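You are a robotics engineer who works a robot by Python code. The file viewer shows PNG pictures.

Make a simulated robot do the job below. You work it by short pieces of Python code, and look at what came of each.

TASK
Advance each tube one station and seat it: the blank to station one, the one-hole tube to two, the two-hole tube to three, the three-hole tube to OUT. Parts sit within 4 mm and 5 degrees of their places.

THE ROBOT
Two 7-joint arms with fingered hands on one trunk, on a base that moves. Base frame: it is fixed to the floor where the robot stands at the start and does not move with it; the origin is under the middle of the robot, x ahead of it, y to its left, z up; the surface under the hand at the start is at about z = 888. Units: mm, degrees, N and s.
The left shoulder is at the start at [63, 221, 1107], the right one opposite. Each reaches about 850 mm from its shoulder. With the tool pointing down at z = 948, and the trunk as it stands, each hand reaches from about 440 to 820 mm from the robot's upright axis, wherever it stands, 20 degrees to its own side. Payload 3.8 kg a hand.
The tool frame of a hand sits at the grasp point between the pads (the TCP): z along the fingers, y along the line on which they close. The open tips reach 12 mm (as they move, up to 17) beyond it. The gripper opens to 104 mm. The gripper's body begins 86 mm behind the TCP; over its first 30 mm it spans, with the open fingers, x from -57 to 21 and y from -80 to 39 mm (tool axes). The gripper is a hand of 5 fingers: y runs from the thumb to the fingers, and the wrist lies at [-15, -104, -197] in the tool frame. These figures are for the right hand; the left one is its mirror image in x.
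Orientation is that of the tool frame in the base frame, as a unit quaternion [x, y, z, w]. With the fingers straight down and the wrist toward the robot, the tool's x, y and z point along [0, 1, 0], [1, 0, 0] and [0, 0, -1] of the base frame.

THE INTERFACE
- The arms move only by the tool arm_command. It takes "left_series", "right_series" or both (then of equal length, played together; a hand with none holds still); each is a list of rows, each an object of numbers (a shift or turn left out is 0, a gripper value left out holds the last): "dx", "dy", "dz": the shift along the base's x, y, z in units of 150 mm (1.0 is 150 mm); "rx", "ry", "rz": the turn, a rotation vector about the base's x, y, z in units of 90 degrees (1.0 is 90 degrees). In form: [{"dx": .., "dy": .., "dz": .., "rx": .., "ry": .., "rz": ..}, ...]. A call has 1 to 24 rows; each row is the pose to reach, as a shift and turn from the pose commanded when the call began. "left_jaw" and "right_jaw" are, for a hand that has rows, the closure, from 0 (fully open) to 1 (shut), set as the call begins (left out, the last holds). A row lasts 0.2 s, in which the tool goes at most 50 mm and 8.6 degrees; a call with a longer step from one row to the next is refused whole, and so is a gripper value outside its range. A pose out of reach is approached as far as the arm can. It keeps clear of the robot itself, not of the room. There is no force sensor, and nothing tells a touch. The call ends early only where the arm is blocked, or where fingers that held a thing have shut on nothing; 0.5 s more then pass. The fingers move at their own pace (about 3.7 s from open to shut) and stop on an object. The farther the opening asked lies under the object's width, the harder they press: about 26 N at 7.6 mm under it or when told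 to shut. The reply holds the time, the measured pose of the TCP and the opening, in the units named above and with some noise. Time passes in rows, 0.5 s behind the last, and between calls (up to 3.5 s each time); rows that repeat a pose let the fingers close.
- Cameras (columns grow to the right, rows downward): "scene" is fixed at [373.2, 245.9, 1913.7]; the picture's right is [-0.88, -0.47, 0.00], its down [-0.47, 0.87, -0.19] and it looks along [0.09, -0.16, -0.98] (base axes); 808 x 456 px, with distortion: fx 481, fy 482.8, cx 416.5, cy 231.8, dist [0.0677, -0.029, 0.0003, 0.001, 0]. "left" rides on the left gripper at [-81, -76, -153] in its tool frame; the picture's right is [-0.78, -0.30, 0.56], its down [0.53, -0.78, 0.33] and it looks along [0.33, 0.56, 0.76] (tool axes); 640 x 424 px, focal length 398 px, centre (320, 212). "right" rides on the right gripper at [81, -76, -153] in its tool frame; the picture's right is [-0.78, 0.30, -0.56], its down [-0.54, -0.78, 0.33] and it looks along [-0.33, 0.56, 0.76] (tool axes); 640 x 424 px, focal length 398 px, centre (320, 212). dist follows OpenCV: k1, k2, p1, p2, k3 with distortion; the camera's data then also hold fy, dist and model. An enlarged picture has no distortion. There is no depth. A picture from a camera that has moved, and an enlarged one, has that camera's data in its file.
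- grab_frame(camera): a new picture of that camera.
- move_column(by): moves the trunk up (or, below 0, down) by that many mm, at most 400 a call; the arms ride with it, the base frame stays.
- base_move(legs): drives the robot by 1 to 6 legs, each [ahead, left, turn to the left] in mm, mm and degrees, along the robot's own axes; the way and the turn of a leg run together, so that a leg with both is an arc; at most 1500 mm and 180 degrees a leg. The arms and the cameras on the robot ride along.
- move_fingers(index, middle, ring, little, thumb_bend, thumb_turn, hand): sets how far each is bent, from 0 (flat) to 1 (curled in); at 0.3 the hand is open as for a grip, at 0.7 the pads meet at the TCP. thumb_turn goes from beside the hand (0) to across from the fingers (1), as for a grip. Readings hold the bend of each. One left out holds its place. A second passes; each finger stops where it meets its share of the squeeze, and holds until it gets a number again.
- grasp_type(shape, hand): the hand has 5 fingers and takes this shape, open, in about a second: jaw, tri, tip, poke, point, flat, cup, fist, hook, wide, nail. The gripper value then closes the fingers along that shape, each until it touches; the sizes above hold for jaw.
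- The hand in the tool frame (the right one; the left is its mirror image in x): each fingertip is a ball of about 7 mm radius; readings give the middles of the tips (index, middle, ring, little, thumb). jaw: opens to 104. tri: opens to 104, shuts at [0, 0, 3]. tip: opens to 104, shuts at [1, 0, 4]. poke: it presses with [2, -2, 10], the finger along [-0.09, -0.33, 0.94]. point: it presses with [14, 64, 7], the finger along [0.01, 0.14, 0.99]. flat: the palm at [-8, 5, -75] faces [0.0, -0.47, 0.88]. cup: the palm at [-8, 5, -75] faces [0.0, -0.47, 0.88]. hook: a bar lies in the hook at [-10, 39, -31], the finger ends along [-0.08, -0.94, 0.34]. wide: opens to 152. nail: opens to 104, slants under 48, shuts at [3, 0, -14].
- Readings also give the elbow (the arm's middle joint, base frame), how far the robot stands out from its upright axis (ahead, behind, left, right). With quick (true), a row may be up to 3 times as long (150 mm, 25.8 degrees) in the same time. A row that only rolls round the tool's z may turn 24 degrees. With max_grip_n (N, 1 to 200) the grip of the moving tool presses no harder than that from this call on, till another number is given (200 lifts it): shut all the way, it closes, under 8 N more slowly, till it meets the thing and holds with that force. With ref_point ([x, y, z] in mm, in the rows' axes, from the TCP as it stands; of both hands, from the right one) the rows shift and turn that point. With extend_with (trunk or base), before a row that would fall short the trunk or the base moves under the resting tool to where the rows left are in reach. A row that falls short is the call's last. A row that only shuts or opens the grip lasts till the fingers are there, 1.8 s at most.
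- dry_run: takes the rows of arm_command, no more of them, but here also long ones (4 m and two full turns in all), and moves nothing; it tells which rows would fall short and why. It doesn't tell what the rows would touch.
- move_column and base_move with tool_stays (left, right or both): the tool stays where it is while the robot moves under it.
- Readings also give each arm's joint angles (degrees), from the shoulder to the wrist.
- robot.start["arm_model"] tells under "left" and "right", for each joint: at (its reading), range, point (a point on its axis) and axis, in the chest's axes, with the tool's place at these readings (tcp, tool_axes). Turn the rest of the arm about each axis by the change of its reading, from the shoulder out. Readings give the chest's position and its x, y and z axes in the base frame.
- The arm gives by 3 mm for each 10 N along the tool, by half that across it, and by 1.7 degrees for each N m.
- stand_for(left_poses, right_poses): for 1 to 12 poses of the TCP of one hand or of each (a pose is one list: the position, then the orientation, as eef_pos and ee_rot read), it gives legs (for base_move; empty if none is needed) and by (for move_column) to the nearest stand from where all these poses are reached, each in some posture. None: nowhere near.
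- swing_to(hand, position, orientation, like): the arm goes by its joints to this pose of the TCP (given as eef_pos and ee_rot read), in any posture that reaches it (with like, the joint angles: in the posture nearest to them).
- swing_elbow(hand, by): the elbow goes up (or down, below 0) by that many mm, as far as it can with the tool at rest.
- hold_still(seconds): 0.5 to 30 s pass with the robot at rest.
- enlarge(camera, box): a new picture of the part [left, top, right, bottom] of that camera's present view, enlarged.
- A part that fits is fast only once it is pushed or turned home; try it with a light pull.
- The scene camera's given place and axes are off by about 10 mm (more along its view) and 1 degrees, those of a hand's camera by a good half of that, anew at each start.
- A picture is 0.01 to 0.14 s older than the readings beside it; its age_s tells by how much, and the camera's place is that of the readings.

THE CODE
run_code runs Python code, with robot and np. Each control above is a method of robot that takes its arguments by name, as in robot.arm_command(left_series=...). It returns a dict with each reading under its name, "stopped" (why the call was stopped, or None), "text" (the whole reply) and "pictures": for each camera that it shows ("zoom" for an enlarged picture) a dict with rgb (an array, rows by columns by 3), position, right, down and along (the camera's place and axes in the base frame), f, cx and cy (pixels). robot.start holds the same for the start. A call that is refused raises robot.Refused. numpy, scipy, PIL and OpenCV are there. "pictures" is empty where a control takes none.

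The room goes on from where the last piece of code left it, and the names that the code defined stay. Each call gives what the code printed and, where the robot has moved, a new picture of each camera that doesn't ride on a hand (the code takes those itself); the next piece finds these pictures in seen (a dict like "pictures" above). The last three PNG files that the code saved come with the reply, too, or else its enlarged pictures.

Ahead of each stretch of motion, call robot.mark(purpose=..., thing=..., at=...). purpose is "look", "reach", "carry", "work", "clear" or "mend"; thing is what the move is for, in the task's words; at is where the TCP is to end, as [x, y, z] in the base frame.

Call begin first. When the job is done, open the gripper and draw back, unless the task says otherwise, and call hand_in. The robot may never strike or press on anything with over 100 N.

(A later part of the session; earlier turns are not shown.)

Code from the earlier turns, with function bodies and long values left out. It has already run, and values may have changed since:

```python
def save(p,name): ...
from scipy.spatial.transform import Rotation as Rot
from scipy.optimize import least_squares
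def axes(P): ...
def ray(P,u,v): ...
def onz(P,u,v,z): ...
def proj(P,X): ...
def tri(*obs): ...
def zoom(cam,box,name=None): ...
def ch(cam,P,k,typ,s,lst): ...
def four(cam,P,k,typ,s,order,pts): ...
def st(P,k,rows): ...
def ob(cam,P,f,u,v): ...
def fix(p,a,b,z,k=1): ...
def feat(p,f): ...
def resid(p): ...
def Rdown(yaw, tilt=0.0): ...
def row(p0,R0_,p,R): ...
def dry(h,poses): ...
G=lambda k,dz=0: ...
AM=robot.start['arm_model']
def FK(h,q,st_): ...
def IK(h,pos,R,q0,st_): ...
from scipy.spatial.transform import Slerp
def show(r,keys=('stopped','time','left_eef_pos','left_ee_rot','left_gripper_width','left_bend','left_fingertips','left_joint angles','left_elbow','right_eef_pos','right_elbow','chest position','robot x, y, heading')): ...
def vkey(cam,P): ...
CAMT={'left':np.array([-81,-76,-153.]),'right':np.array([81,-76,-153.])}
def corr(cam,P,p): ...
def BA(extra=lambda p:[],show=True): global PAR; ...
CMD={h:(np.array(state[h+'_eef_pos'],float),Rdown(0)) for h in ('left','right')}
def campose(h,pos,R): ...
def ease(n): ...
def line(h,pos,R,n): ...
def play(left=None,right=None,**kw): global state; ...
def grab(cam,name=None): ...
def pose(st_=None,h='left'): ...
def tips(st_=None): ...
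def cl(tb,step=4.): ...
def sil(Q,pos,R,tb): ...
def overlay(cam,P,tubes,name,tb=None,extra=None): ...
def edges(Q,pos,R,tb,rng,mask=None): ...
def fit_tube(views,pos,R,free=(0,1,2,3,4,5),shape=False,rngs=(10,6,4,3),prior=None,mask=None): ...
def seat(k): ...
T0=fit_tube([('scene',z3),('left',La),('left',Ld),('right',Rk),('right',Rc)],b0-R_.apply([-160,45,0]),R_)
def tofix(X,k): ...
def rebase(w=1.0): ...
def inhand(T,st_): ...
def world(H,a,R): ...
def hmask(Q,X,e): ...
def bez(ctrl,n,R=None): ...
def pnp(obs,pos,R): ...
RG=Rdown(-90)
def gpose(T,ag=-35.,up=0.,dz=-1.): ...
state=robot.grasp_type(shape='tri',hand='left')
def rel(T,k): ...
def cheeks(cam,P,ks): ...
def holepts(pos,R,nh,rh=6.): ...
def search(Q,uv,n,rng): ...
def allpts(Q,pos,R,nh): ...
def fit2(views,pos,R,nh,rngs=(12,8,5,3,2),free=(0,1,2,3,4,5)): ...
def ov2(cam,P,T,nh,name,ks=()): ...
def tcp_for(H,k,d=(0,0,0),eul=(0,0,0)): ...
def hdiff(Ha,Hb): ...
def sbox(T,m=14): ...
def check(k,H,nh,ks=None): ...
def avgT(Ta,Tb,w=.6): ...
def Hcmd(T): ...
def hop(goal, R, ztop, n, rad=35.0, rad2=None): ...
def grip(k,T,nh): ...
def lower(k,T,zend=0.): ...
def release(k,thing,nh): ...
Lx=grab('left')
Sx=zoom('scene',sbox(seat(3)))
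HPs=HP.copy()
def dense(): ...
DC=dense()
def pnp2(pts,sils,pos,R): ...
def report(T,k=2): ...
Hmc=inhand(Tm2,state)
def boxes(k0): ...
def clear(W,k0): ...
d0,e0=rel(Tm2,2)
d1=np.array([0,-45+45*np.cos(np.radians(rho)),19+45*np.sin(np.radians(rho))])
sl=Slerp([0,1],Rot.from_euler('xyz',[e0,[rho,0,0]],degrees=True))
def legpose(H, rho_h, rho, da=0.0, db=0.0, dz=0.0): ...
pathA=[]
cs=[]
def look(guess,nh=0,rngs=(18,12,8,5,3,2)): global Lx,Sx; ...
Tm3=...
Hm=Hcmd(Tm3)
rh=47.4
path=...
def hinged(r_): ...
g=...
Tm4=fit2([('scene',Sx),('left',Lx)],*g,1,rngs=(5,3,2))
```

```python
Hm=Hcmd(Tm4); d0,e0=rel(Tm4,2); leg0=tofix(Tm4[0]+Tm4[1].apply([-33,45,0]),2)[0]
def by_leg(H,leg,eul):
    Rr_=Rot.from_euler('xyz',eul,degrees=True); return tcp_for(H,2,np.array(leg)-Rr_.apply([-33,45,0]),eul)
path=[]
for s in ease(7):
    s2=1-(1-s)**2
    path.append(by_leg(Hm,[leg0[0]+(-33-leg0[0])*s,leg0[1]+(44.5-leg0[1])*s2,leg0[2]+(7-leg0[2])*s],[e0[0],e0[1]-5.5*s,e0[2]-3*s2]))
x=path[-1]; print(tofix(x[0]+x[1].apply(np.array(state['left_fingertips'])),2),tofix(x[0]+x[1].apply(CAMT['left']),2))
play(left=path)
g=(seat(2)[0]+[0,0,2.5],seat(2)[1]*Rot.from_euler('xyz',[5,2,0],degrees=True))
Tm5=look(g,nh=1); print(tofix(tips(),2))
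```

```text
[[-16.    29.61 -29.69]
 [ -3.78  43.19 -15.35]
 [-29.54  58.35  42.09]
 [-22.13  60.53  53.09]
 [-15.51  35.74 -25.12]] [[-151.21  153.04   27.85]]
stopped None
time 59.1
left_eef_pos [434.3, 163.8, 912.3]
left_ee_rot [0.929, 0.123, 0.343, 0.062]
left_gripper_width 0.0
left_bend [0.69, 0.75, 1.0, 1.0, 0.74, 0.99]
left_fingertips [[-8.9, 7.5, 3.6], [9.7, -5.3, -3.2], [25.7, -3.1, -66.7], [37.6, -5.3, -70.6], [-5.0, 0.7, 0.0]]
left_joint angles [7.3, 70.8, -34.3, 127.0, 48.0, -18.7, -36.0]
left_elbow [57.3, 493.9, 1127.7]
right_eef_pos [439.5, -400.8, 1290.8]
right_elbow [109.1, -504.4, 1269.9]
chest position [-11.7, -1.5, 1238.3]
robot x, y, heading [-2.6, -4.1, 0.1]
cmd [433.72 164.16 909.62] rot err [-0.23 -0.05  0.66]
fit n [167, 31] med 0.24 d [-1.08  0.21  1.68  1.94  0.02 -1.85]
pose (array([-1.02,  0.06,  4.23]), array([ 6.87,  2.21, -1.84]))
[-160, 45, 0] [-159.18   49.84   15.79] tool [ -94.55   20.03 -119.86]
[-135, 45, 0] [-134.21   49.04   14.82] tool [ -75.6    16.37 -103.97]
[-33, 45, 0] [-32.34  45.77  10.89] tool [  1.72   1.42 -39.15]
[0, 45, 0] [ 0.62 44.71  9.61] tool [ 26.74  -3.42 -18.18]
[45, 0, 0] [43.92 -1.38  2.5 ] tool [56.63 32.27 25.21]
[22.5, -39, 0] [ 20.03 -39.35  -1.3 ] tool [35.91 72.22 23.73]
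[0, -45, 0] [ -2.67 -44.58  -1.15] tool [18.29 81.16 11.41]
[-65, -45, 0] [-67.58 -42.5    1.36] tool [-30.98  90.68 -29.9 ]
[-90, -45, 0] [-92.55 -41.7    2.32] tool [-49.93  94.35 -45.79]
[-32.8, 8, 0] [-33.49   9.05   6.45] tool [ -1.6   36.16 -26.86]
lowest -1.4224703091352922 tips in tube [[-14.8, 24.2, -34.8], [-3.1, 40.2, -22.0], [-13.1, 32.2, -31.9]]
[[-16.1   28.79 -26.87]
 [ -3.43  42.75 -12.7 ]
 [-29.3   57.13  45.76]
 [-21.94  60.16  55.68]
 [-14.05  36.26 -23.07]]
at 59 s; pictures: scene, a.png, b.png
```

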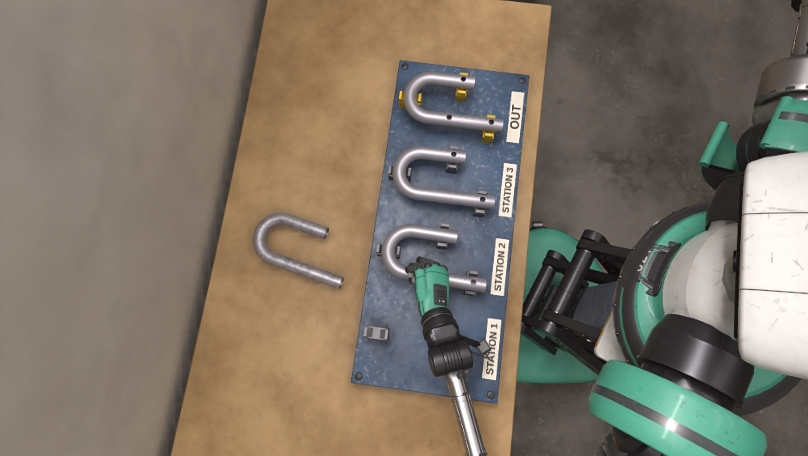

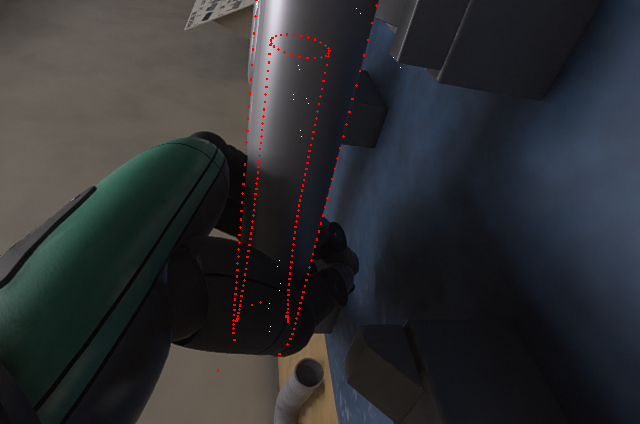

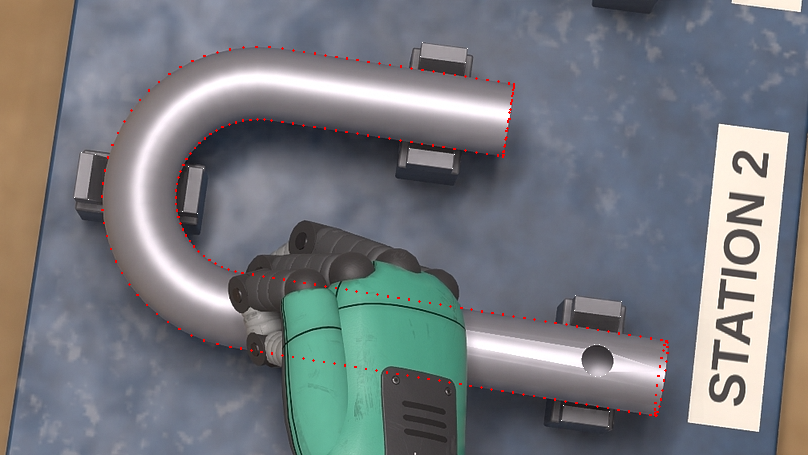

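```python
Hm=Hcmd(Tm5); d0,e0=rel(Tm5,2); leg0=tofix(Tm5[0]+Tm5[1].apply([-33,45,0]),2)[0]
x=by_leg(Hm,[-32.8,45,8],[e0[0]+2,e0[1]-1,-0.3])
print(tofix(x[0]+x[1].apply([[-9,32,4],[9,32,4],[0,-33,3],[-9,7,4]]),2))
play(left=line('left',*x,2))
robot.mark(purpose='clear',thing='one-hole tube',at=[float(v) for v in x[0]])
play(left=[CMD['left']],left_jaw=0.50)
```

```text
[[-19.66   6.53 -29.18]
 [ -5.78   6.13 -17.73]
 [ -2.97  69.88 -33.03]
 [-15.68  30.89 -33.15]]
stopped None
time 59.8
left_eef_pos [433.6, 164.3, 909.0]
left_ee_rot [0.928, 0.125, 0.348, 0.043]
left_gripper_width 0.0
left_bend [0.69, 0.75, 1.0, 1.0, 0.74, 0.99]
left_fingertips [[-9.1, 7.3, 4.1], [9.7, -5.3, -3.2], [25.7, -3.1, -66.7], [37.6, -5.3, -70.6], [-6.2, 0.0, 0.1]]
left_joint angles [5.6, 68.5, -32.4, 127.6, 42.4, -22.2, -33.5]
left_elbow [59.3, 487.3, 1115.5]
right_eef_pos [439.2, -400.3, 1291.1]
right_elbow [109.1, -501.8, 1267.9]
chest position [-12.0, -1.1, 1238.3]
robot x, y, heading [-2.6, -4.1, 0.1]
cmd [433.69 165.19 906.88] rot err [-0.44 -0.11  0.18]
stopped None
time 61.7
left_eef_pos [435.3, 164.4, 908.2]
left_ee_rot [0.929, 0.122, 0.346, 0.04]
left_gripper_width 52.3
left_bend [0.5, 0.5, 0.96, 0.96, 0.5, 1.0]
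left_fingertips [[-9.1, 33.2, 4.3], [8.7, 32.7, 3.5], [25.3, -6.0, -55.7], [37.5, -8.4, -62.2], [-1.4, -33.6, 3.0]]
left_joint angles [6.0, 68.3, -32.7, 127.5, 42.6, -22.7, -33.7]
left_elbow [56.9, 487.6, 1116.4]
right_eef_pos [439.3, -400.5, 1291.0]
right_elbow [109.1, -501.8, 1267.9]
chest position [-11.9, -1.2, 1238.3]
robot x, y, heading [-2.6, -4.1, 0.1]
cmd [433.69 165.19 906.88] rot err [-0.03  0.18 -0.04]
at 62 s; pictures: scene
```

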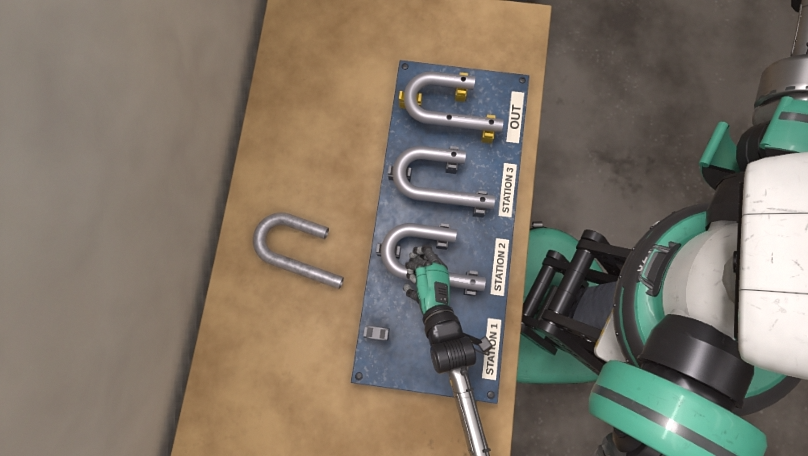

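```python
HP=HPs.copy()
Tm6=look(seat(2),nh=1,rngs=(12,8,5,3,2)); print(tofix(tips(),2))
print(rel(fit2([('scene',Sx)],*seat(2),1,free=(0,1,5)),2))
ov2('scene',Sx,seat(2),1,'c.png',(2,))
```

```text
fit n [176, 44] med 0.23 d [ 0.52 -1.23  0.27  0.13 -0.05 -0.82]
pose (array([ 0.52, -1.23,  0.27]), array([ 0.13, -0.05, -0.82]))
[-160, 45, 0] [-158.82   46.05    0.24] tool [-100.69   19.09 -112.52]
[-135, 45, 0] [-133.82   45.69    0.26] tool [-81.34  15.45 -97.12]
[-33, 45, 0] [-31.83  44.23   0.34] tool [ -2.38   0.61 -34.28]
[0, 45, 0] [ 1.16 43.76  0.37] tool [ 23.17  -4.19 -13.94]
[45, 0, 0] [45.51 -1.88  0.31] tool [58.49 33.18 23.54]
[22.5, -39, 0] [ 22.46 -40.55   0.2 ] tool [41.5  74.53 18.14]
[0, -45, 0] [ -0.12 -46.23   0.17] tool [24.15 83.66  5.57]
[-65, -45, 0] [-65.12 -45.3    0.11] tool [-26.17  93.12 -34.47]
[-90, -45, 0] [-90.11 -44.94   0.09] tool [-45.52  96.76 -49.87]
[-32.8, 8, 0] [-32.16   7.23   0.26] tool [ -1.82  36.7  -26.13]
lowest 0.09300214946006236 tips in tube [[-19.2, 4.9, -28.2], [-5.8, 5.4, -16.4], [-4.3, 70.3, -33.1]]
[[-18.56   4.   -27.95]
 [ -5.21   4.25 -16.14]
 [-22.52  54.82  33.05]
 [-16.69  58.33  45.32]
 [ -2.74  69.19 -32.7 ]]
fit n [177] med 0.24 d [ 0.52 -1.25 -0.81]
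(array([ 0.52, -1.25,  0.  ]), array([ 0.  ,  0.  , -0.81]))
at 62 s; pictures: a.png, b.png, c.png
```

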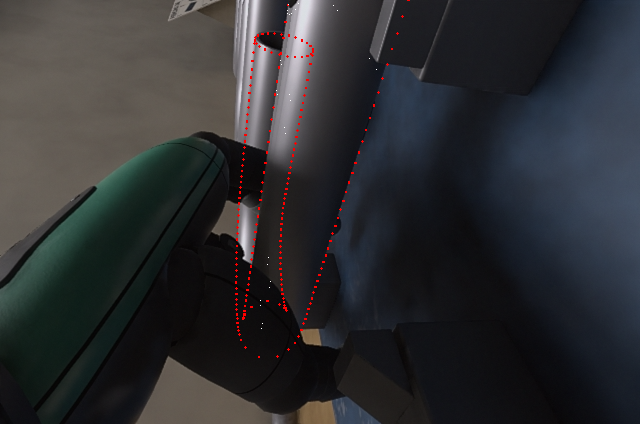

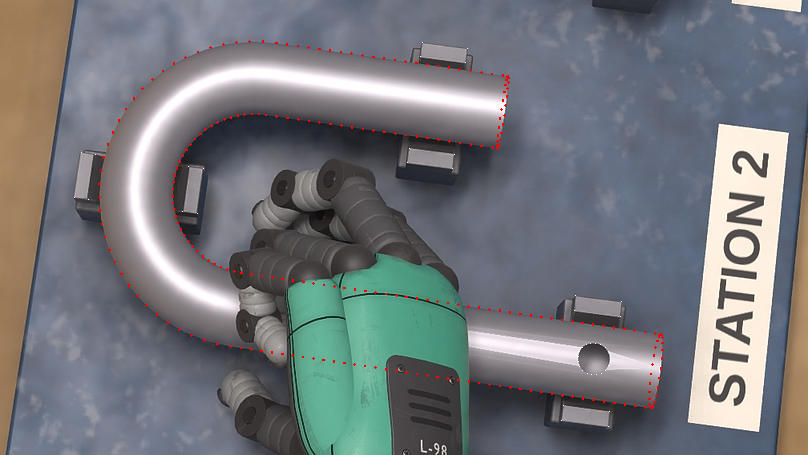

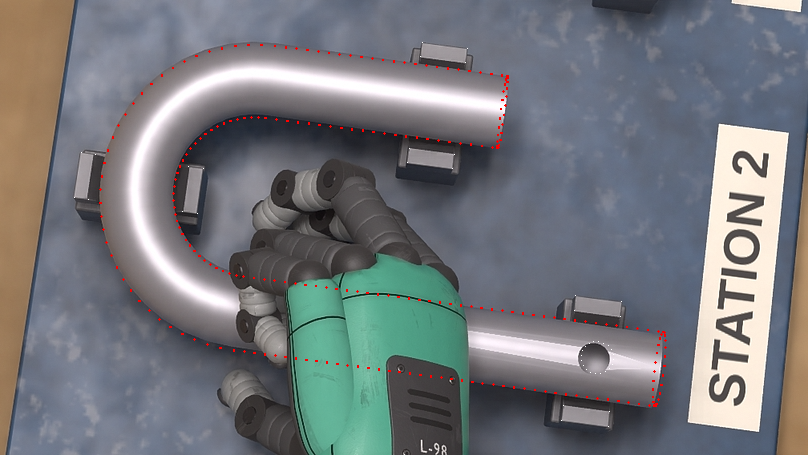

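```python
Sz=zoom('scene',[240,200,360,300]); 
T0n=fit2([('scene',Sz)],np.r_[T0[0][:2],874.4],Rot.from_euler('z',8.92,degrees=True),0,free=(0,1,5)); print(T0n[0],T0n[1].as_euler('xyz',degrees=True))
def gl(T,lean,ag=-32.,dz=-.5,up=0.):
    return T[0]+T[1].apply([ag,45,dz+up]),T[1]*Rot.from_euler('y',-lean,degrees=True)*RG
for lean in (0,6,10,15):
    ps=[gl(T0n,lean),gl(T0n,lean,up=90),gl(seat(1),lean),gl(seat(1),lean,up=40)]
    print(lean,robot.stand_for(left_poses=[list(map(float,np.r_[pp,R.as_quat()])) for pp,R in ps])['text'].replace('\n',' '))
    r=robot.dry_run(left_series=[row(*CMD['left'],CMD['left'][0]+[0,0,80],CMD['left'][1]),row(*CMD['left'],*ps[0])]); print(r['text'].split('\n')[0])
def trunk_state(h):
    s2=dict(state); t=np.radians(10.8-7.4*h/120); s2['chest position']=np.array([24.6-36.6*h/120,0,1113.8+124.3*h/120]); s2['chest axes']=[[np.cos(t),0,-np.sin(t)],[0,1,0],[np.sin(t),0,np.cos(t)]]; return s2
for h,lean in ((0,10),(-40,7)):
    q=np.array(state['left_joint angles']); cur=CMD['left']+(120,); print(h,lean)
    g_=gl(T0n,lean); via=g_[0]+[-70,-10,70]
    for pos,R,hh in [(CMD['left'][0]+[0,15,80],CMD['left'][1],120),(via+[0,0,120-h],g_[1],120),(via,g_[1],h),g_+(h,),gl(T0n,lean,up=90)+(h,),((g_[0]+gl(seat(1),lean)[0])/2+[0,0,60],g_[1],h),gl(seat(1),lean,up=30)+(h,),gl(seat(1),lean)+(h,)]:
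        sl=Slerp([0,1],Rot.concatenate([cur[1],R]))
        for t in np.linspace(0,1,9)[1:]:
            s2=trunk_state(cur[2]*(1-t)+hh*t); q,e=IK('left',cur[0]*(1-t)+pos*t,sl(t),q,s2)
        cur=(pos,R,hh); print(pos.round(),q.round(),round(e,1),FK('left',q,s2)[2][3].round())
```

```text
fit n [214] med 0.5 d [0.11 0.11 0.02]
[723.9 236.  874.4] [0.   0.   8.94]
0 legs: [[75.0, 0.0, 0.0], [0.0, 0.0, -30.0]] by: -100.0
left hand would fall short: row 2 (row 2: the arm is stretched; short by 51.0 mm and 7.0 degrees; the last pose is in reach with the trunk moved by -200.0 mm; with extend_with the robot looks for a place from which the rows are in reach)
6 legs: [[75.0, 0.0, 0.0], [0.0, 0.0, -30.0]] by: -100.0
left hand would fall short: row 2 (row 2: the arm is stretched; short by 39.0 mm and 4.0 degrees; the last pose is in reach with the trunk moved by -250.0 mm; with extend_with the robot looks for a place from which the rows are in reach)
10 legs: [[75.0, 0.0, 0.0], [0.0, 0.0, -30.0]] by: -100.0
left hand would fall short: row 2 (row 2: the arm is stretched; short by 30.0 mm and 3.0 degrees; the last pose is in reach with the trunk moved by -200.0 mm; with extend_with the robot looks for a place from which the rows are in reach)
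15 legs: [[75.0, -75.0, 0.0], [0.0, 0.0, -30.0]] by: -100.0
left hand would fall short: row 2 (row 2: the arm is stretched; short by 19.0 mm and 2.0 degrees; the last pose is in reach with the trunk moved by -150.0 mm; with extend_with the robot looks for a place from which the rows are in reach)
0 10
[434. 180. 987.] [ 10.  81. -26. 135.  55. -24. -30.] 0.0 [  60.  508. 1183.]
[ 615.  265. 1064.] [ 72.  37. -40.  58.  87. -89. -72.] 0.0 [ 264.  381. 1169.]
[615. 265. 944.] [ 74.  43. -37.  72.  89. -90. -65.] 0.0 [ 275.  408. 1025.]
[685. 275. 874.] [ 82.  28. -41.  37.  84. -84. -86.] 0.0 [ 323.  342. 1043.]
[685. 275. 964.] [ 92.  28. -41.  35.  83. -92. -81.] 0.0 [ 331.  340. 1086.]
[518. 299. 963.] [ 59.  63. -27.  96. 101. -88. -59.] 0.0 [ 190.  474. 1029.]
[350. 322. 962.] [ 58. 122. -48. 133. 138. -52. -68.] 0.0 [ -23.  481. 1212.]
[350. 322. 932.] [ 57. 121. -52. 133. 136. -47. -70.] 0.0 [ -16.  484. 1210.]
-40 7
[434. 180. 987.] [ 10.  81. -26. 135.  55. -24. -30.] 0.0 [  60.  508. 1183.]
[ 615.  265. 1104.] [ 79.  34. -41.  51.  87. -94. -71.] 0.0 [ 278.  369. 1196.]
[615. 265. 944.] [ 81.  42. -36.  71.  90. -96. -61.] 0.0 [295. 405. 999.]
[685. 275. 874.] [ 88.  29. -41.  38.  84. -91. -81.] 0.0 [ 337.  346. 1017.]
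[685. 275. 964.] [100.  26. -42.  31.  83. -97. -79.] 0.0 [ 347.  333. 1070.]
[518. 299. 963.] [ 68.  61. -26.  95. 102. -96. -54.] 0.0 [216. 469. 995.]
[350. 322. 962.] [ 66. 121. -44. 130. 141. -62. -63.] 0.0 [ -19.  481. 1161.]
[350. 322. 932.] [ 65. 121. -49. 132. 139. -57. -66.] 0.0 [ -17.  482. 1161.]
at 62 s; pictures: scene, 178_zoom.png
```

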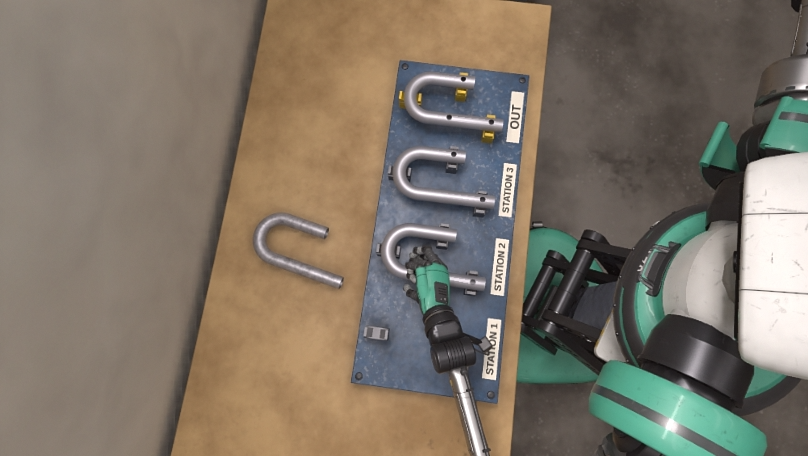

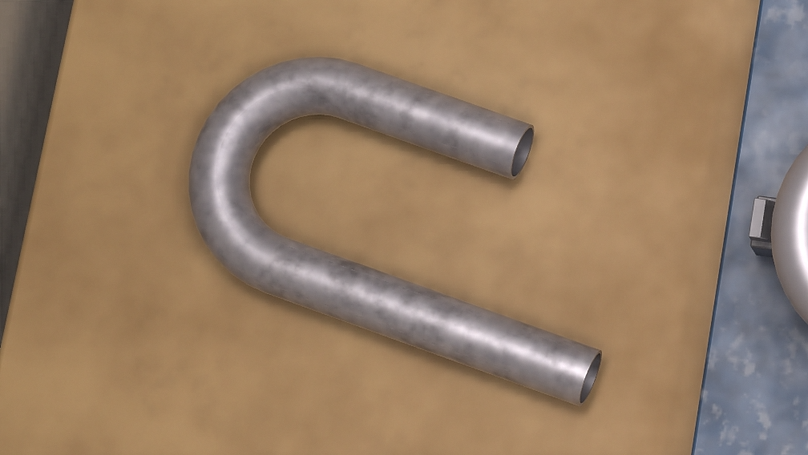

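```python
LEAN=10.; gb,gbR=gl(T0n,LEAN); c0,cR=CMD['left']; ub=seat(2)[1].apply([0,1,0])
via=np.array([640,268,1072.])
path=[(c0+ub*b_+[0,0,z_],cR) for b_,z_ in ((2,6),(5,18),(8,35),(10,55))]
p1=path[-1][0]; sl=Slerp([0,1],Rot.concatenate([cR,gbR]))
for t in (.17,.33,.47,.60,.72,.83,.92,.975,1.):
    path.append(((1-t)**2*p1+2*t*(1-t)*(p1+[12,12,75])+t*t*via,sl(t**1.3)))
print([np.linalg.norm(b[0]-a[0]).round() for a,b in zip(path,path[1:])])
r=dry('left',path)
if 'every row' in r['text']:
    robot.mark(purpose='reach',thing='blank',at=[float(v) for v in gb])
    play(left=path)
    if state['stopped'] is None and state['left_elbow'][2]>1150:
        state=robot.move_column(by=-120); show(state); CMD['left']=pose()
        r=dry('left',[gl(T0n,LEAN,up=35),(gb,gbR),gl(T0n,LEAN,up=90),gl(seat(1),LEAN,up=35),gl(seat(1),LEAN)])
Lx=grab('left'); Ta=fit2([('left',Lx)],*T0n,0); print(Ta[0],Ta[1].as_euler('xyz',degrees=True)); ov2('left',Lx,T0n,0,'a.png')
```

```text
[np.float64(12.0), np.float64(17.0), np.float64(20.0), np.float64(27.0), np.float64(30.0), np.float64(31.0), np.float64(35.0), np.float64(37.0), np.float64(39.0), np.float64(35.0), np.float64(23.0), np.float64(11.0)]
every row is in reach
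left fingertips at the last pose, as now bent (base frame): [[637.0, 234.0, 1067.0], [654.0, 237.0, 1070.0], [653.0, 276.0, 1132.0], [664.0, 280.0, 1140.0], [634.0, 301.0, 1070.0]]
stopped None
time 65.5
left_eef_pos [637.3, 268.0, 1071.5]
left_ee_rot [0.993, 0.08, 0.088, -0.008]
left_gripper_width 52.1
left_bend [0.5, 0.5, 0.95, 0.96, 0.5, 1.0]
left_fingertips [[-9.1, 33.2, 4.3], [8.7, 32.7, 3.5], [24.8, -7.2, -56.2], [37.5, -8.4, -62.2], [-0.4, -33.8, 3.0]]
left_joint angles [77.9, 31.8, -41.2, 46.4, 84.9, -89.4, -76.4]
left_elbow [282.4, 357.2, 1189.0]
right_eef_pos [439.4, -400.4, 1291.0]
right_elbow [109.1, -501.8, 1267.9]
chest position [-11.8, -1.2, 1238.3]
robot x, y, heading [-2.6, -4.1, 0.1]
cmd [ 640.  268. 1072.] rot err [ 0.12 -0.12  0.28]
stopped None
time 67.6
left_eef_pos [638.0, 268.2, 954.8]
left_ee_rot [0.993, 0.08, 0.089, -0.008]
left_gripper_width 52.1
left_bend [0.5, 0.5, 0.95, 0.96, 0.5, 1.0]
left_fingertips [[-9.1, 33.2, 4.3], [8.7, 32.7, 3.5], [24.8, -7.2, -56.2], [37.5, -8.4, -62.2], [-0.4, -33.8, 3.0]]
left_joint angles [73.1, 30.1, -19.4, 62.7, 70.8, -99.5, -70.4]
left_elbow [303.2, 356.5, 1011.3]
right_eef_pos [437.1, -400.3, 1172.6]
right_elbow [141.9, -503.2, 1119.7]
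chest position [23.5, 0.1, 1114.2]
robot x, y, heading [-2.6, -4.1, 0.1]
every row is in reach
left fingertips at the last pose, as now bent (base frame): [[356.0, 288.0, 924.0], [372.0, 294.0, 927.0], [363.0, 334.0, 989.0], [373.0, 338.0, 997.0], [340.0, 354.0, 927.0]]
fit n [123] med 0.02 d [-0.39  1.53 -0.72 -0.41 -0.05  0.16]
[723.28 237.44 873.68] [-0.41 -0.05  9.1 ]
at 68 s; pictures: scene, a.png
```

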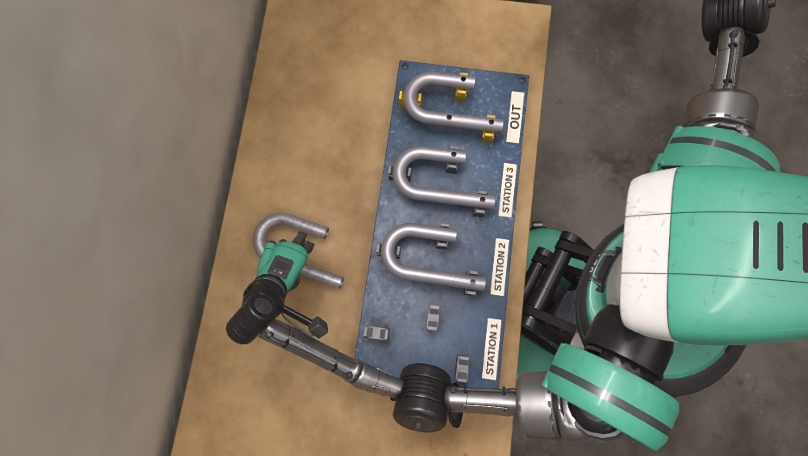

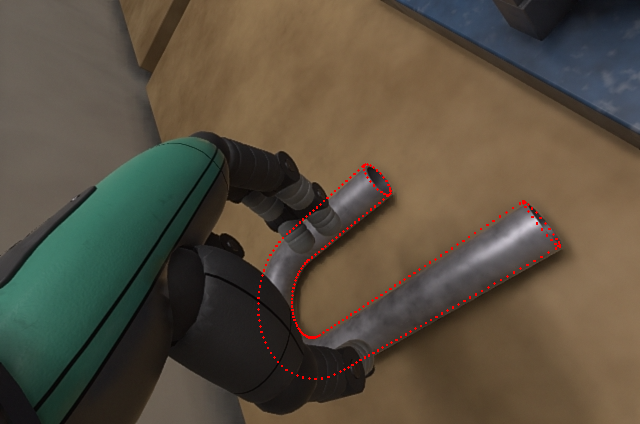

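```python
def IKe(pos,R,q0,ez):
    lo,hi=np.array(AM['left']['range']).T
    def f(q):
        a,b,pts=FK('left',q,state); return np.r_[a-pos,300*(Rot.from_matrix(b)*R.inv()).as_rotvec(),pts[3][2]-ez,0.002*(q-q0)]
    return least_squares(f,q0,bounds=(lo,hi)).x
for rise in (0,40,70):
    q=IKe(*CMD['left'],np.array(state['left_joint angles']),state['left_elbow'][2]+rise); cur=CMD['left']; print(rise,q.round())
    for pos,R in [(gb,gbR),gl(T0n,LEAN,up=90),((gb+gl(seat(1),LEAN)[0])/2+[0,0,65],gbR),gl(seat(1),LEAN,up=30),gl(seat(1),LEAN)]:
        sl=Slerp([0,1],Rot.concatenate([cur[1],R]))
        for t in np.linspace(0,1,9)[1:]: q,e=IK('left',cur[0]*(1-t)+pos*t,sl(t),q,state)
        cur=(pos,R); print(pos.round(),q.round(),round(e,1),FK('left',q,state)[2][3].round())
```

```text
0 [  73.   30.  -19.   63.   71. -100.  -70.]
[685. 275. 874.] [ 79.  23. -23.  36.  67. -89. -87.] 0.0 [ 327.  325. 1032.]
[685. 275. 964.] [ 89.  23. -23.  35.  66. -96. -83.] 0.0 [ 336.  324. 1076.]
[518. 299. 968.] [  51.   42.   -3.   96.   82. -107.  -58.] 0.0 [225. 417. 960.]
[350. 322. 962.] [  14.   39.   36.  133.   89. -115.  -43.] 0.0 [ 99. 419. 894.]
[350. 322. 932.] [   9.   36.   37.  133.   84. -113.  -48.] 0.0 [ 80. 405. 879.]
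40 [ 82.  42. -45.  63.  92. -88. -69.]
[685. 275. 874.] [ 84.  29. -48.  36.  90. -83. -86.] 0.0 [ 323.  345. 1051.]
[685. 275. 964.] [ 93.  29. -48.  35.  89. -90. -81.] 0.0 [ 329.  343. 1093.]
[518. 299. 968.] [ 66.  67. -37.  96. 106. -84. -60.] 0.0 [ 184.  482. 1052.]
[350. 322. 962.] [ 65. 119. -52. 133. 133. -54. -65.] 0.0 [ -24.  488. 1192.]
[350. 322. 932.] [ 63. 118. -57. 133. 131. -50. -67.] 0.0 [ -19.  490. 1190.]
70 [ 91.  46. -63.  63. 105. -81. -70.]
[685. 275. 874.] [ 89.  32. -65.  36. 104. -78. -86.] 0.0 [ 321.  353. 1066.]
[685. 275. 964.] [ 98.  31. -65.  35. 104. -86. -82.] 0.0 [ 326.  351. 1107.]
[518. 299. 968.] [ 84.  72. -60.  96. 113. -77. -62.] 0.0 [ 176.  491. 1088.]
[350. 322. 962.] [ 83. 114. -66. 133. 125. -61. -58.] 0.0 [ -23.  499. 1147.]
[350. 322. 932.] [ 81. 114. -70. 133. 123. -56. -61.] 0.0 [ -23.  499. 1148.]
at 68 s; pictures: none, as the robot has not moved
```

```python
pre=pose()[0]
state=robot.swing_elbow(hand='left',by=60); show(state,('stopped','left_eef_pos','left_ee_rot','left_elbow','left_joint angles'))
CMD['left']=pose()
T0m=avgT(Ta,T0n,.5); T0m=(T0m[0],Rot.from_euler('z',9.0,degrees=True))
gb,gbR=gl(T0m,LEAN,dz=-0.3)
if state['left_elbow'][2]>1045:
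    play(left=bez([gb+[-8,-1,62],gb+[0,0,40],gb],8,gbR))
    Lx=grab('left'); Ta=fit2([('left',Lx)],*T0m,0); print(Ta[0],Ta[1].as_euler('xyz',degrees=True)); ov2('left',Lx,Ta,0,'a.png')
    Tfl=fit2([('left',Lx)],*T0m,0,free=(0,1,2,5))
    for T in (Ta,Tfl,T0m): print('tcp in tube',T[1].inv().apply(pose()[0]-T[0]),T[1].inv().apply(tips()-T[0])[[0,1,4]].round(1).tolist())
```

```text
stopped None
left_eef_pos [639.7, 268.7, 953.1]
left_ee_rot [0.993, 0.08, 0.086, -0.01]
left_elbow [285.2, 407.6, 1072.1]
left_joint angles [87.9, 44.8, -58.0, 62.5, 101.3, -82.7, -69.3]
stopped None
time 70.9
left_eef_pos [684.9, 277.1, 874.6]
left_ee_rot [0.993, 0.077, 0.086, -0.008]
left_gripper_width 52.1
left_bend [0.5, 0.5, 0.95, 0.96, 0.5, 1.0]
left_fingertips [[-9.1, 33.2, 4.3], [8.7, 32.7, 3.5], [24.8, -7.2, -56.2], [37.5, -8.4, -62.2], [-0.4, -33.8, 3.0]]
left_joint angles [86.7, 31.6, -57.7, 36.6, 98.4, -80.2, -85.7]
left_elbow [321.3, 353.3, 1058.8]
right_eef_pos [439.3, -400.3, 1171.7]
right_elbow [143.2, -505.3, 1116.4]
chest position [24.2, 0.7, 1114.4]
robot x, y, heading [-2.6, -4.1, 0.1]
cmd [684.94 276.16 873.74] rot err [ 0.14  0.11 -0.12]
fit n [114] med 0.02 d [-0.29  0.18  0.65  0.22 -0.47  0.19]
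[723.27 236.85 874.69] [ 0.21 -0.47  9.19]
fit n [115] med 0.24 d [-0.41 -0.15 -0.05 -0.01]
tcp in tube [-31.45  45.86  -0.  ] [[-39.9, 12.7, -5.7], [-22.5, 13.1, -2.0], [-31.2, 79.7, -3.1]]
tcp in tube [-31.49  46.08   0.61] [[-39.8, 12.9, -5.3], [-22.4, 13.4, -1.4], [-31.3, 79.9, -2.3]]
tcp in tube [-31.89  45.93   0.56] [[-40.2, 12.8, -5.3], [-22.8, 13.2, -1.5], [-31.7, 79.7, -2.4]]
at 71 s; pictures: scene, a.png
```

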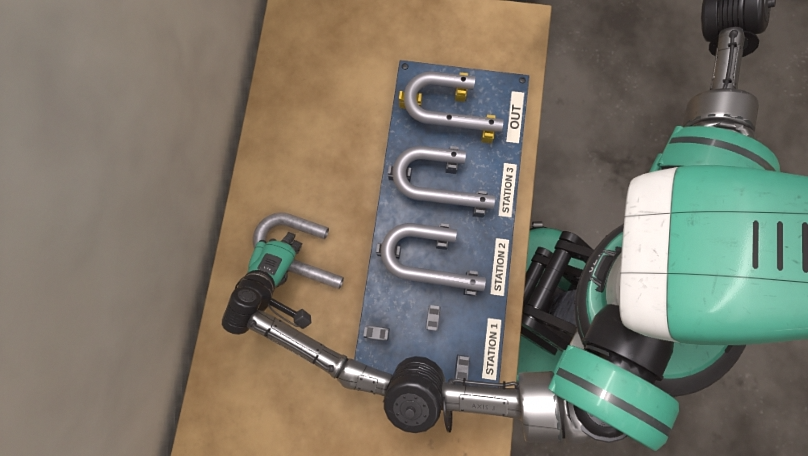

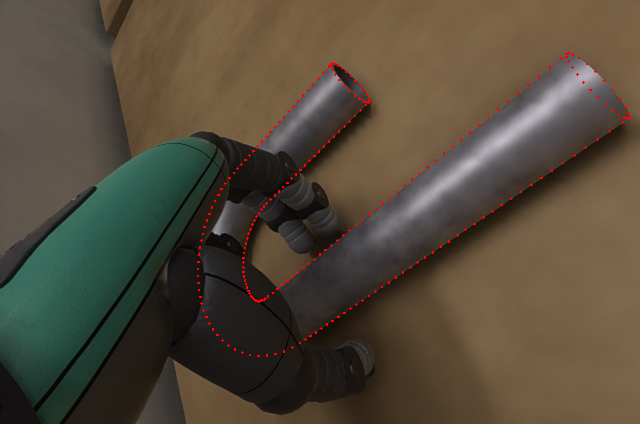

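```python
g2=CMD['left'][0]+T0m[1].apply([0,-0.8,-1.3])
play(left=[(g2,gbR)]*9,left_jaw=1.0)
def legtool(T):
    a,R=pose(); return R.inv().apply(T[0]+T[1].apply([-32,45,0])-a)
Lx=grab('left'); Ta=fit2([('left',Lx)],*T0m,0); ov2('left',Lx,Ta,0,'c.png'); Hc=inhand(Ta,state)
print(Ta[0],Ta[1].as_euler('xyz',degrees=True),'leg in tool',legtool(Ta))
if state['stopped'] is None and 16<state['left_gripper_width']<29:
    robot.mark(purpose='carry',thing='blank',at=[float(v) for v in gl(seat(1),LEAN)[0]])
    play(left=line('left',g2+[0,0,14],gbR,4))
    Ta,Tb=check(1,Hc,0); print(Ta[0],Ta[1].as_euler('xyz',degrees=True),'leg in tool',legtool(Ta))
```

```text
stopped None
time 73.1
left_eef_pos [684.0, 275.3, 874.0]
left_ee_rot [0.993, 0.077, 0.086, -0.004]
left_gripper_width 20.4
left_bend [0.63, 0.63, 0.97, 0.98, 0.6, 1.0]
left_fingertips [[-9.4, 15.9, 4.2], [8.9, 17.9, 3.2], [24.7, -6.9, -58.4], [35.4, -7.1, -64.4], [0.2, -19.1, 2.8]]
left_joint angles [86.5, 31.6, -57.5, 36.6, 98.6, -80.2, -85.7]
left_elbow [320.7, 352.9, 1058.2]
right_eef_pos [439.0, -400.4, 1171.6]
right_elbow [143.2, -505.3, 1116.4]
chest position [23.9, 0.6, 1114.3]
robot x, y, heading [-2.6, -4.1, 0.1]
cmd [685.07 275.37 872.44] rot err [-0.32  0.08 -0.16]
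fit n [108] med 0.03 d [-0.01 -0.8   0.88  0.24 -0.39  0.17]
[723.7  235.93 874.92] [ 0.24 -0.39  9.17] leg in tool [ 1.06  0.19 -0.71]
stopped None
time 75.1
left_eef_pos [685.3, 275.8, 885.7]
left_ee_rot [0.993, 0.077, 0.086, -0.006]
left_gripper_width 17.8
left_bend [0.62, 0.62, 1.0, 1.0, 0.61, 1.0]
left_fingertips [[-10.4, 16.0, 4.0], [7.9, 17.4, 4.4], [24.7, -3.1, -65.7], [37.7, -5.4, -71.7], [0.2, -18.7, 1.7]]
left_joint angles [87.4, 32.0, -57.2, 37.6, 98.1, -81.1, -84.6]
left_elbow [322.8, 352.5, 1060.8]
right_eef_pos [440.6, -399.5, 1171.2]
right_elbow [143.2, -505.3, 1116.4]
chest position [24.6, -0.9, 1114.3]
robot x, y, heading [-2.6, -4.1, 0.1]
cmd [685.07 275.37 886.44] rot err [-0.09  0.09 -0.14]
fit n [109] med 0.03 d [-1.89  0.06 -4.57  3.26  1.7  -1.2 ]
fit n [100, 174] med 0.26 d [ 0.51 -1.11 -1.43 -0.31  0.61 -0.42]
hand cam (array([ 285.67, -168.53,  -50.53]), array([  3.72,   1.33, -12.89]))
both     (array([ 285.9 , -169.63,  -52.04]), array([  3.39,   1.97, -13.26]))
in-hand change (array([-0.88,  0.62, -1.05]), array([ 3.25,  1.74, -1.15]))
[723.17 236.25 881.87] [3.72 1.33 8.05] leg in tool [ 0.01 -0.44  0.17]
at 75 s; pictures: scene, c.png, a.png, b.png
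```

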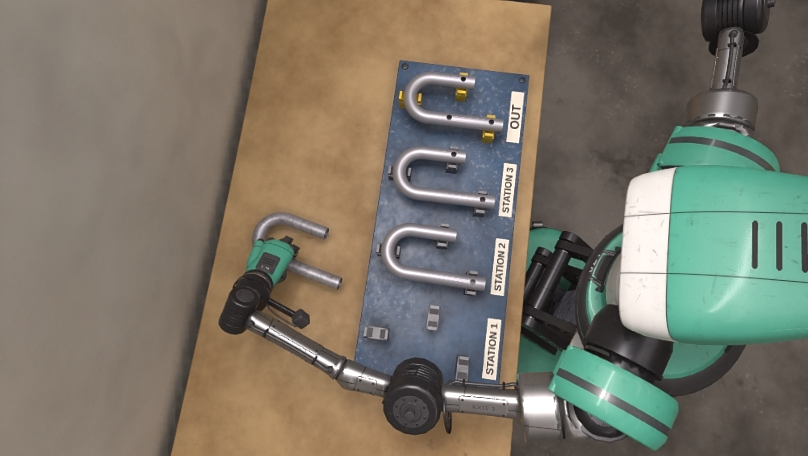

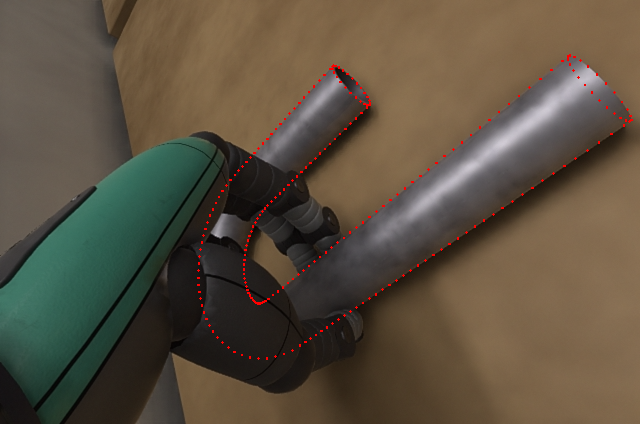

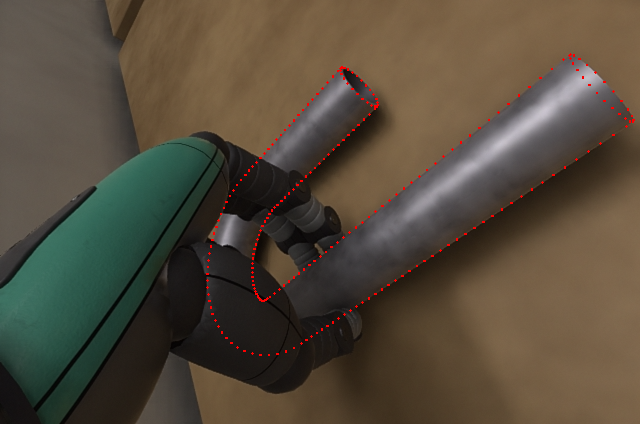

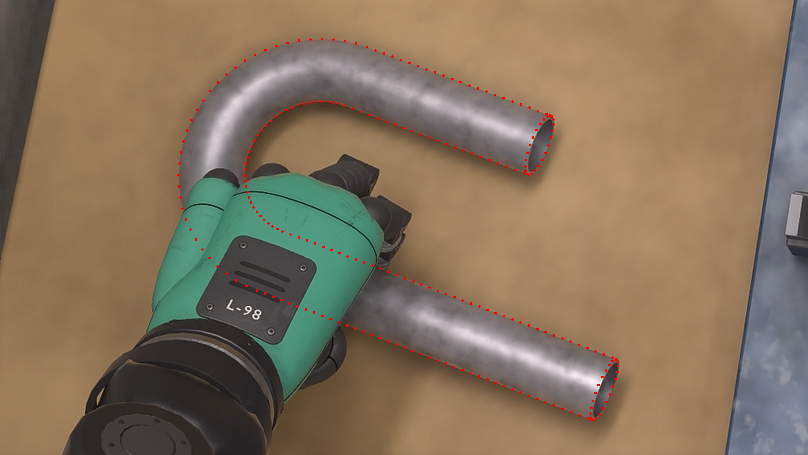

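```python
Hc1=inhand(Ta,state); Ta,Tb=check(1,Hc1,0); print(Ta[0],Ta[1].as_euler('xyz',degrees=True),'leg in tool',legtool(Ta)); print('lowest',(Ta[0]+Ta[1].apply(DC))[:,2].min())
```

```text
fit n [110] med 0.02 d [ 0.    0.03  0.05  0.01 -0.01  0.  ]
fit n [101, 175] med 0.26 d [ 0.49 -1.15 -1.46 -0.33  0.62 -0.42]
hand cam (array([ 285.68, -168.5 ,  -50.48]), array([  3.73,   1.32, -12.89]))
both     (array([ 285.89, -169.63,  -52.01]), array([  3.39,   1.96, -13.27]))
in-hand change (array([-0.  ,  0.03,  0.05]), array([ 0.01, -0.01,  0.  ]))
[723.17 236.27 881.92] [3.73 1.32 8.05] leg in tool [ 0.02 -0.46  0.12]
lowest 878.8214277965078
at 75 s; pictures: a.png, b.png
```

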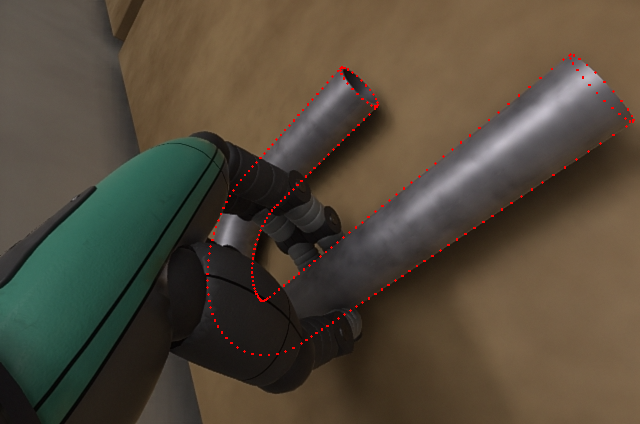

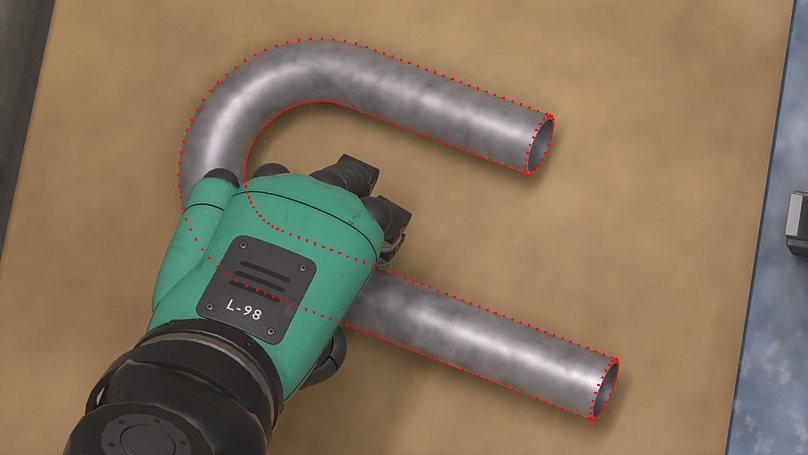

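```python
Hc=inhand(Ta,state); Tq=avgT(Ta,Tb,.5); H1=Hcmd(Tq); d0,e0=rel(Tq,1)
def tube_path(H,k,ctrl,e0,e1,n):
    from math import comb
    C=np.array(ctrl,float); m=len(C)-1; t=np.linspace(0,1,400); B_=sum(comb(m,i)*((1-t)**(m-i)*t**i)[:,None]*C[i] for i in range(m+1))
    s=np.r_[0,np.cumsum(np.linalg.norm(np.diff(B_,axis=0),axis=1))]; s/=s[-1]
    return [tcp_for(H,k,[np.interp(e,s,B_[:,j]) for j in range(3)],np.array(e0)*(1-e)+np.array(e1)*e) for e in ease(n)]
path=tube_path(H1,1,[d0,d0+[-10,45,70],[205,-45,36]],e0,[0,0,-3],10)
r=dry('left',path)
if 'every row' in r['text']:
    play(left=path); Ta,Tb=check(1,Hc,0); print('leg in tool',legtool(Ta))
```

```text
every row is in reach
left fingertips at the last pose, as now bent (base frame): [[555.0, 336.0, 965.0], [572.0, 341.0, 968.0], [566.0, 366.0, 1039.0], [576.0, 371.0, 1046.0], [553.0, 372.0, 966.0]]
stopped None
time 77.5
left_eef_pos [560.1, 353.8, 969.7]
left_ee_rot [0.98, 0.168, 0.102, 0.016]
left_gripper_width 18.0
left_bend [0.62, 0.62, 1.0, 1.0, 0.6, 1.0]
left_fingertips [[-8.9, 15.9, 4.4], [11.2, 17.5, 4.1], [24.7, -3.1, -65.7], [37.7, -5.4, -71.7], [-1.2, -19.1, 3.1]]
left_joint angles [76.1, 69.8, -49.5, 85.1, 110.0, -76.4, -62.9]
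left_elbow [182.9, 486.1, 1070.9]
right_eef_pos [440.3, -399.3, 1171.2]
right_elbow [142.5, -502.7, 1115.0]
chest position [24.7, 0.6, 1114.1]
robot x, y, heading [-2.6, -4.1, 0.1]
cmd [558.76 355.18 969.98] rot err [-0.27  0.24 -0.02]
fit n [101] med 0.19 d [ 2.56  1.24  1.18 -0.77 -0.42  3.23]
fit n [100, 146] med 0.46 d [ 0.18  0.7   0.28  0.33  0.64 -0.27]
hand cam (array([207.93, -45.33,  38.35]), array([-0.73, -0.49,  0.58]))
both     (array([208.1 , -44.62,  38.62]), array([-0.39,  0.14,  0.31]))
in-hand change (array([ 0.07, -0.65,  0.35]), array([-0.78, -0.4 ,  3.24]))
leg in tool [ 0.14  0.21 -0.17]
at 77 s; pictures: scene, a.png, b.png
```

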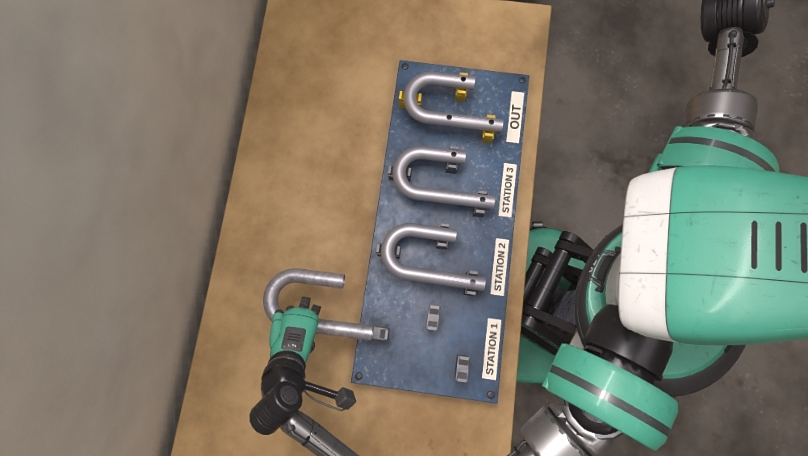

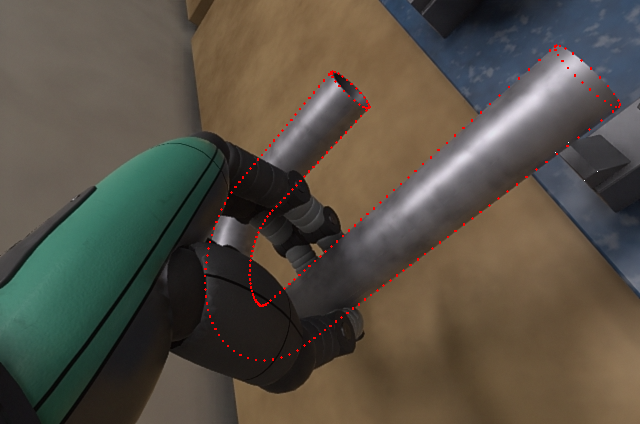

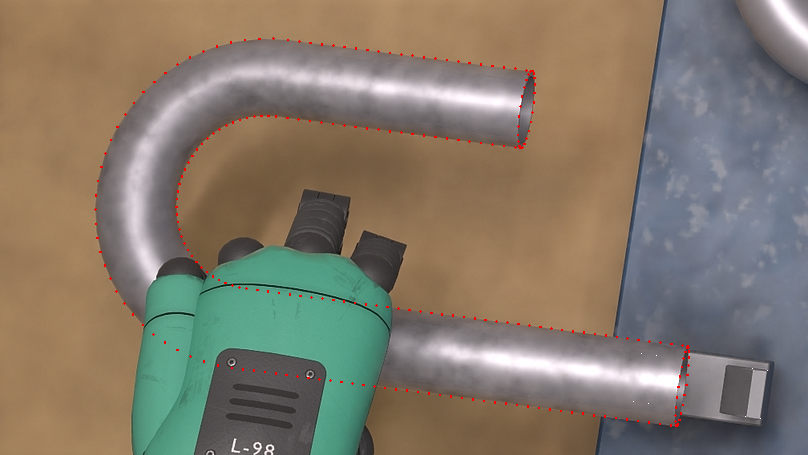

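```python
Hc=inhand(Ta,state); Tq=avgT(Ta,Tb,.6); H1=Hcmd(Tq); d0,e0=rel(Tq,1)
path=tube_path(H1,1,[d0,[130,0,36],[-8,0,42],[0,0,15]],e0,[0,0,0],13)
r=dry('left',path)
if 'every row' in r['text']:
    play(left=path); Ta,Tb=check(1,Hc,0); print('leg in tool',legtool(Ta))
```

```text
every row is in reach
left fingertips at the last pose, as now bent (base frame): [[346.0, 304.0, 942.0], [364.0, 309.0, 946.0], [357.0, 333.0, 1016.0], [366.0, 338.0, 1023.0], [342.0, 340.0, 942.0]]
stopped None
time 80.6
left_eef_pos [348.2, 324.4, 948.8]
left_ee_rot [0.981, 0.163, 0.103, 0.013]
left_gripper_width 18.2
left_bend [0.62, 0.64, 1.0, 1.0, 0.6, 0.99]
left_fingertips [[-10.0, 17.0, 5.1], [11.4, 15.0, 3.0], [24.7, -3.1, -65.7], [37.7, -5.4, -71.7], [-4.4, -18.5, 3.2]]
left_joint angles [73.8, 118.5, -63.2, 132.7, 133.8, -54.4, -71.0]
left_elbow [-32.1, 490.1, 1171.9]
right_eef_pos [440.3, -399.3, 1171.3]
right_elbow [146.2, -502.7, 1116.1]
chest position [24.7, 0.6, 1113.8]
robot x, y, heading [-2.6, -4.1, 0.1]
cmd [348.64 323.12 946.96] rot err [-0.3  -0.1  -0.14]
fit n [104] med 0.24 d [ 0.71  3.19 -5.43  1.72  4.14  4.02]
fit n [97, 168] med 0.25 d [ 0.45  0.7   0.7   0.29 -0.04  0.  ]
hand cam (array([-0.14,  5.79, 11.83]), array([1.46, 3.42, 4.09]))
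both     (array([ 0.3 ,  6.51, 12.53]), array([1.75, 3.38, 4.09]))
in-hand change (array([-2.23,  0.79, -1.69]), array([1.86, 4.08, 4.08]))
leg in tool [-2.38 -0.58  1.03]
at 81 s; pictures: scene, a.png, b.png
```

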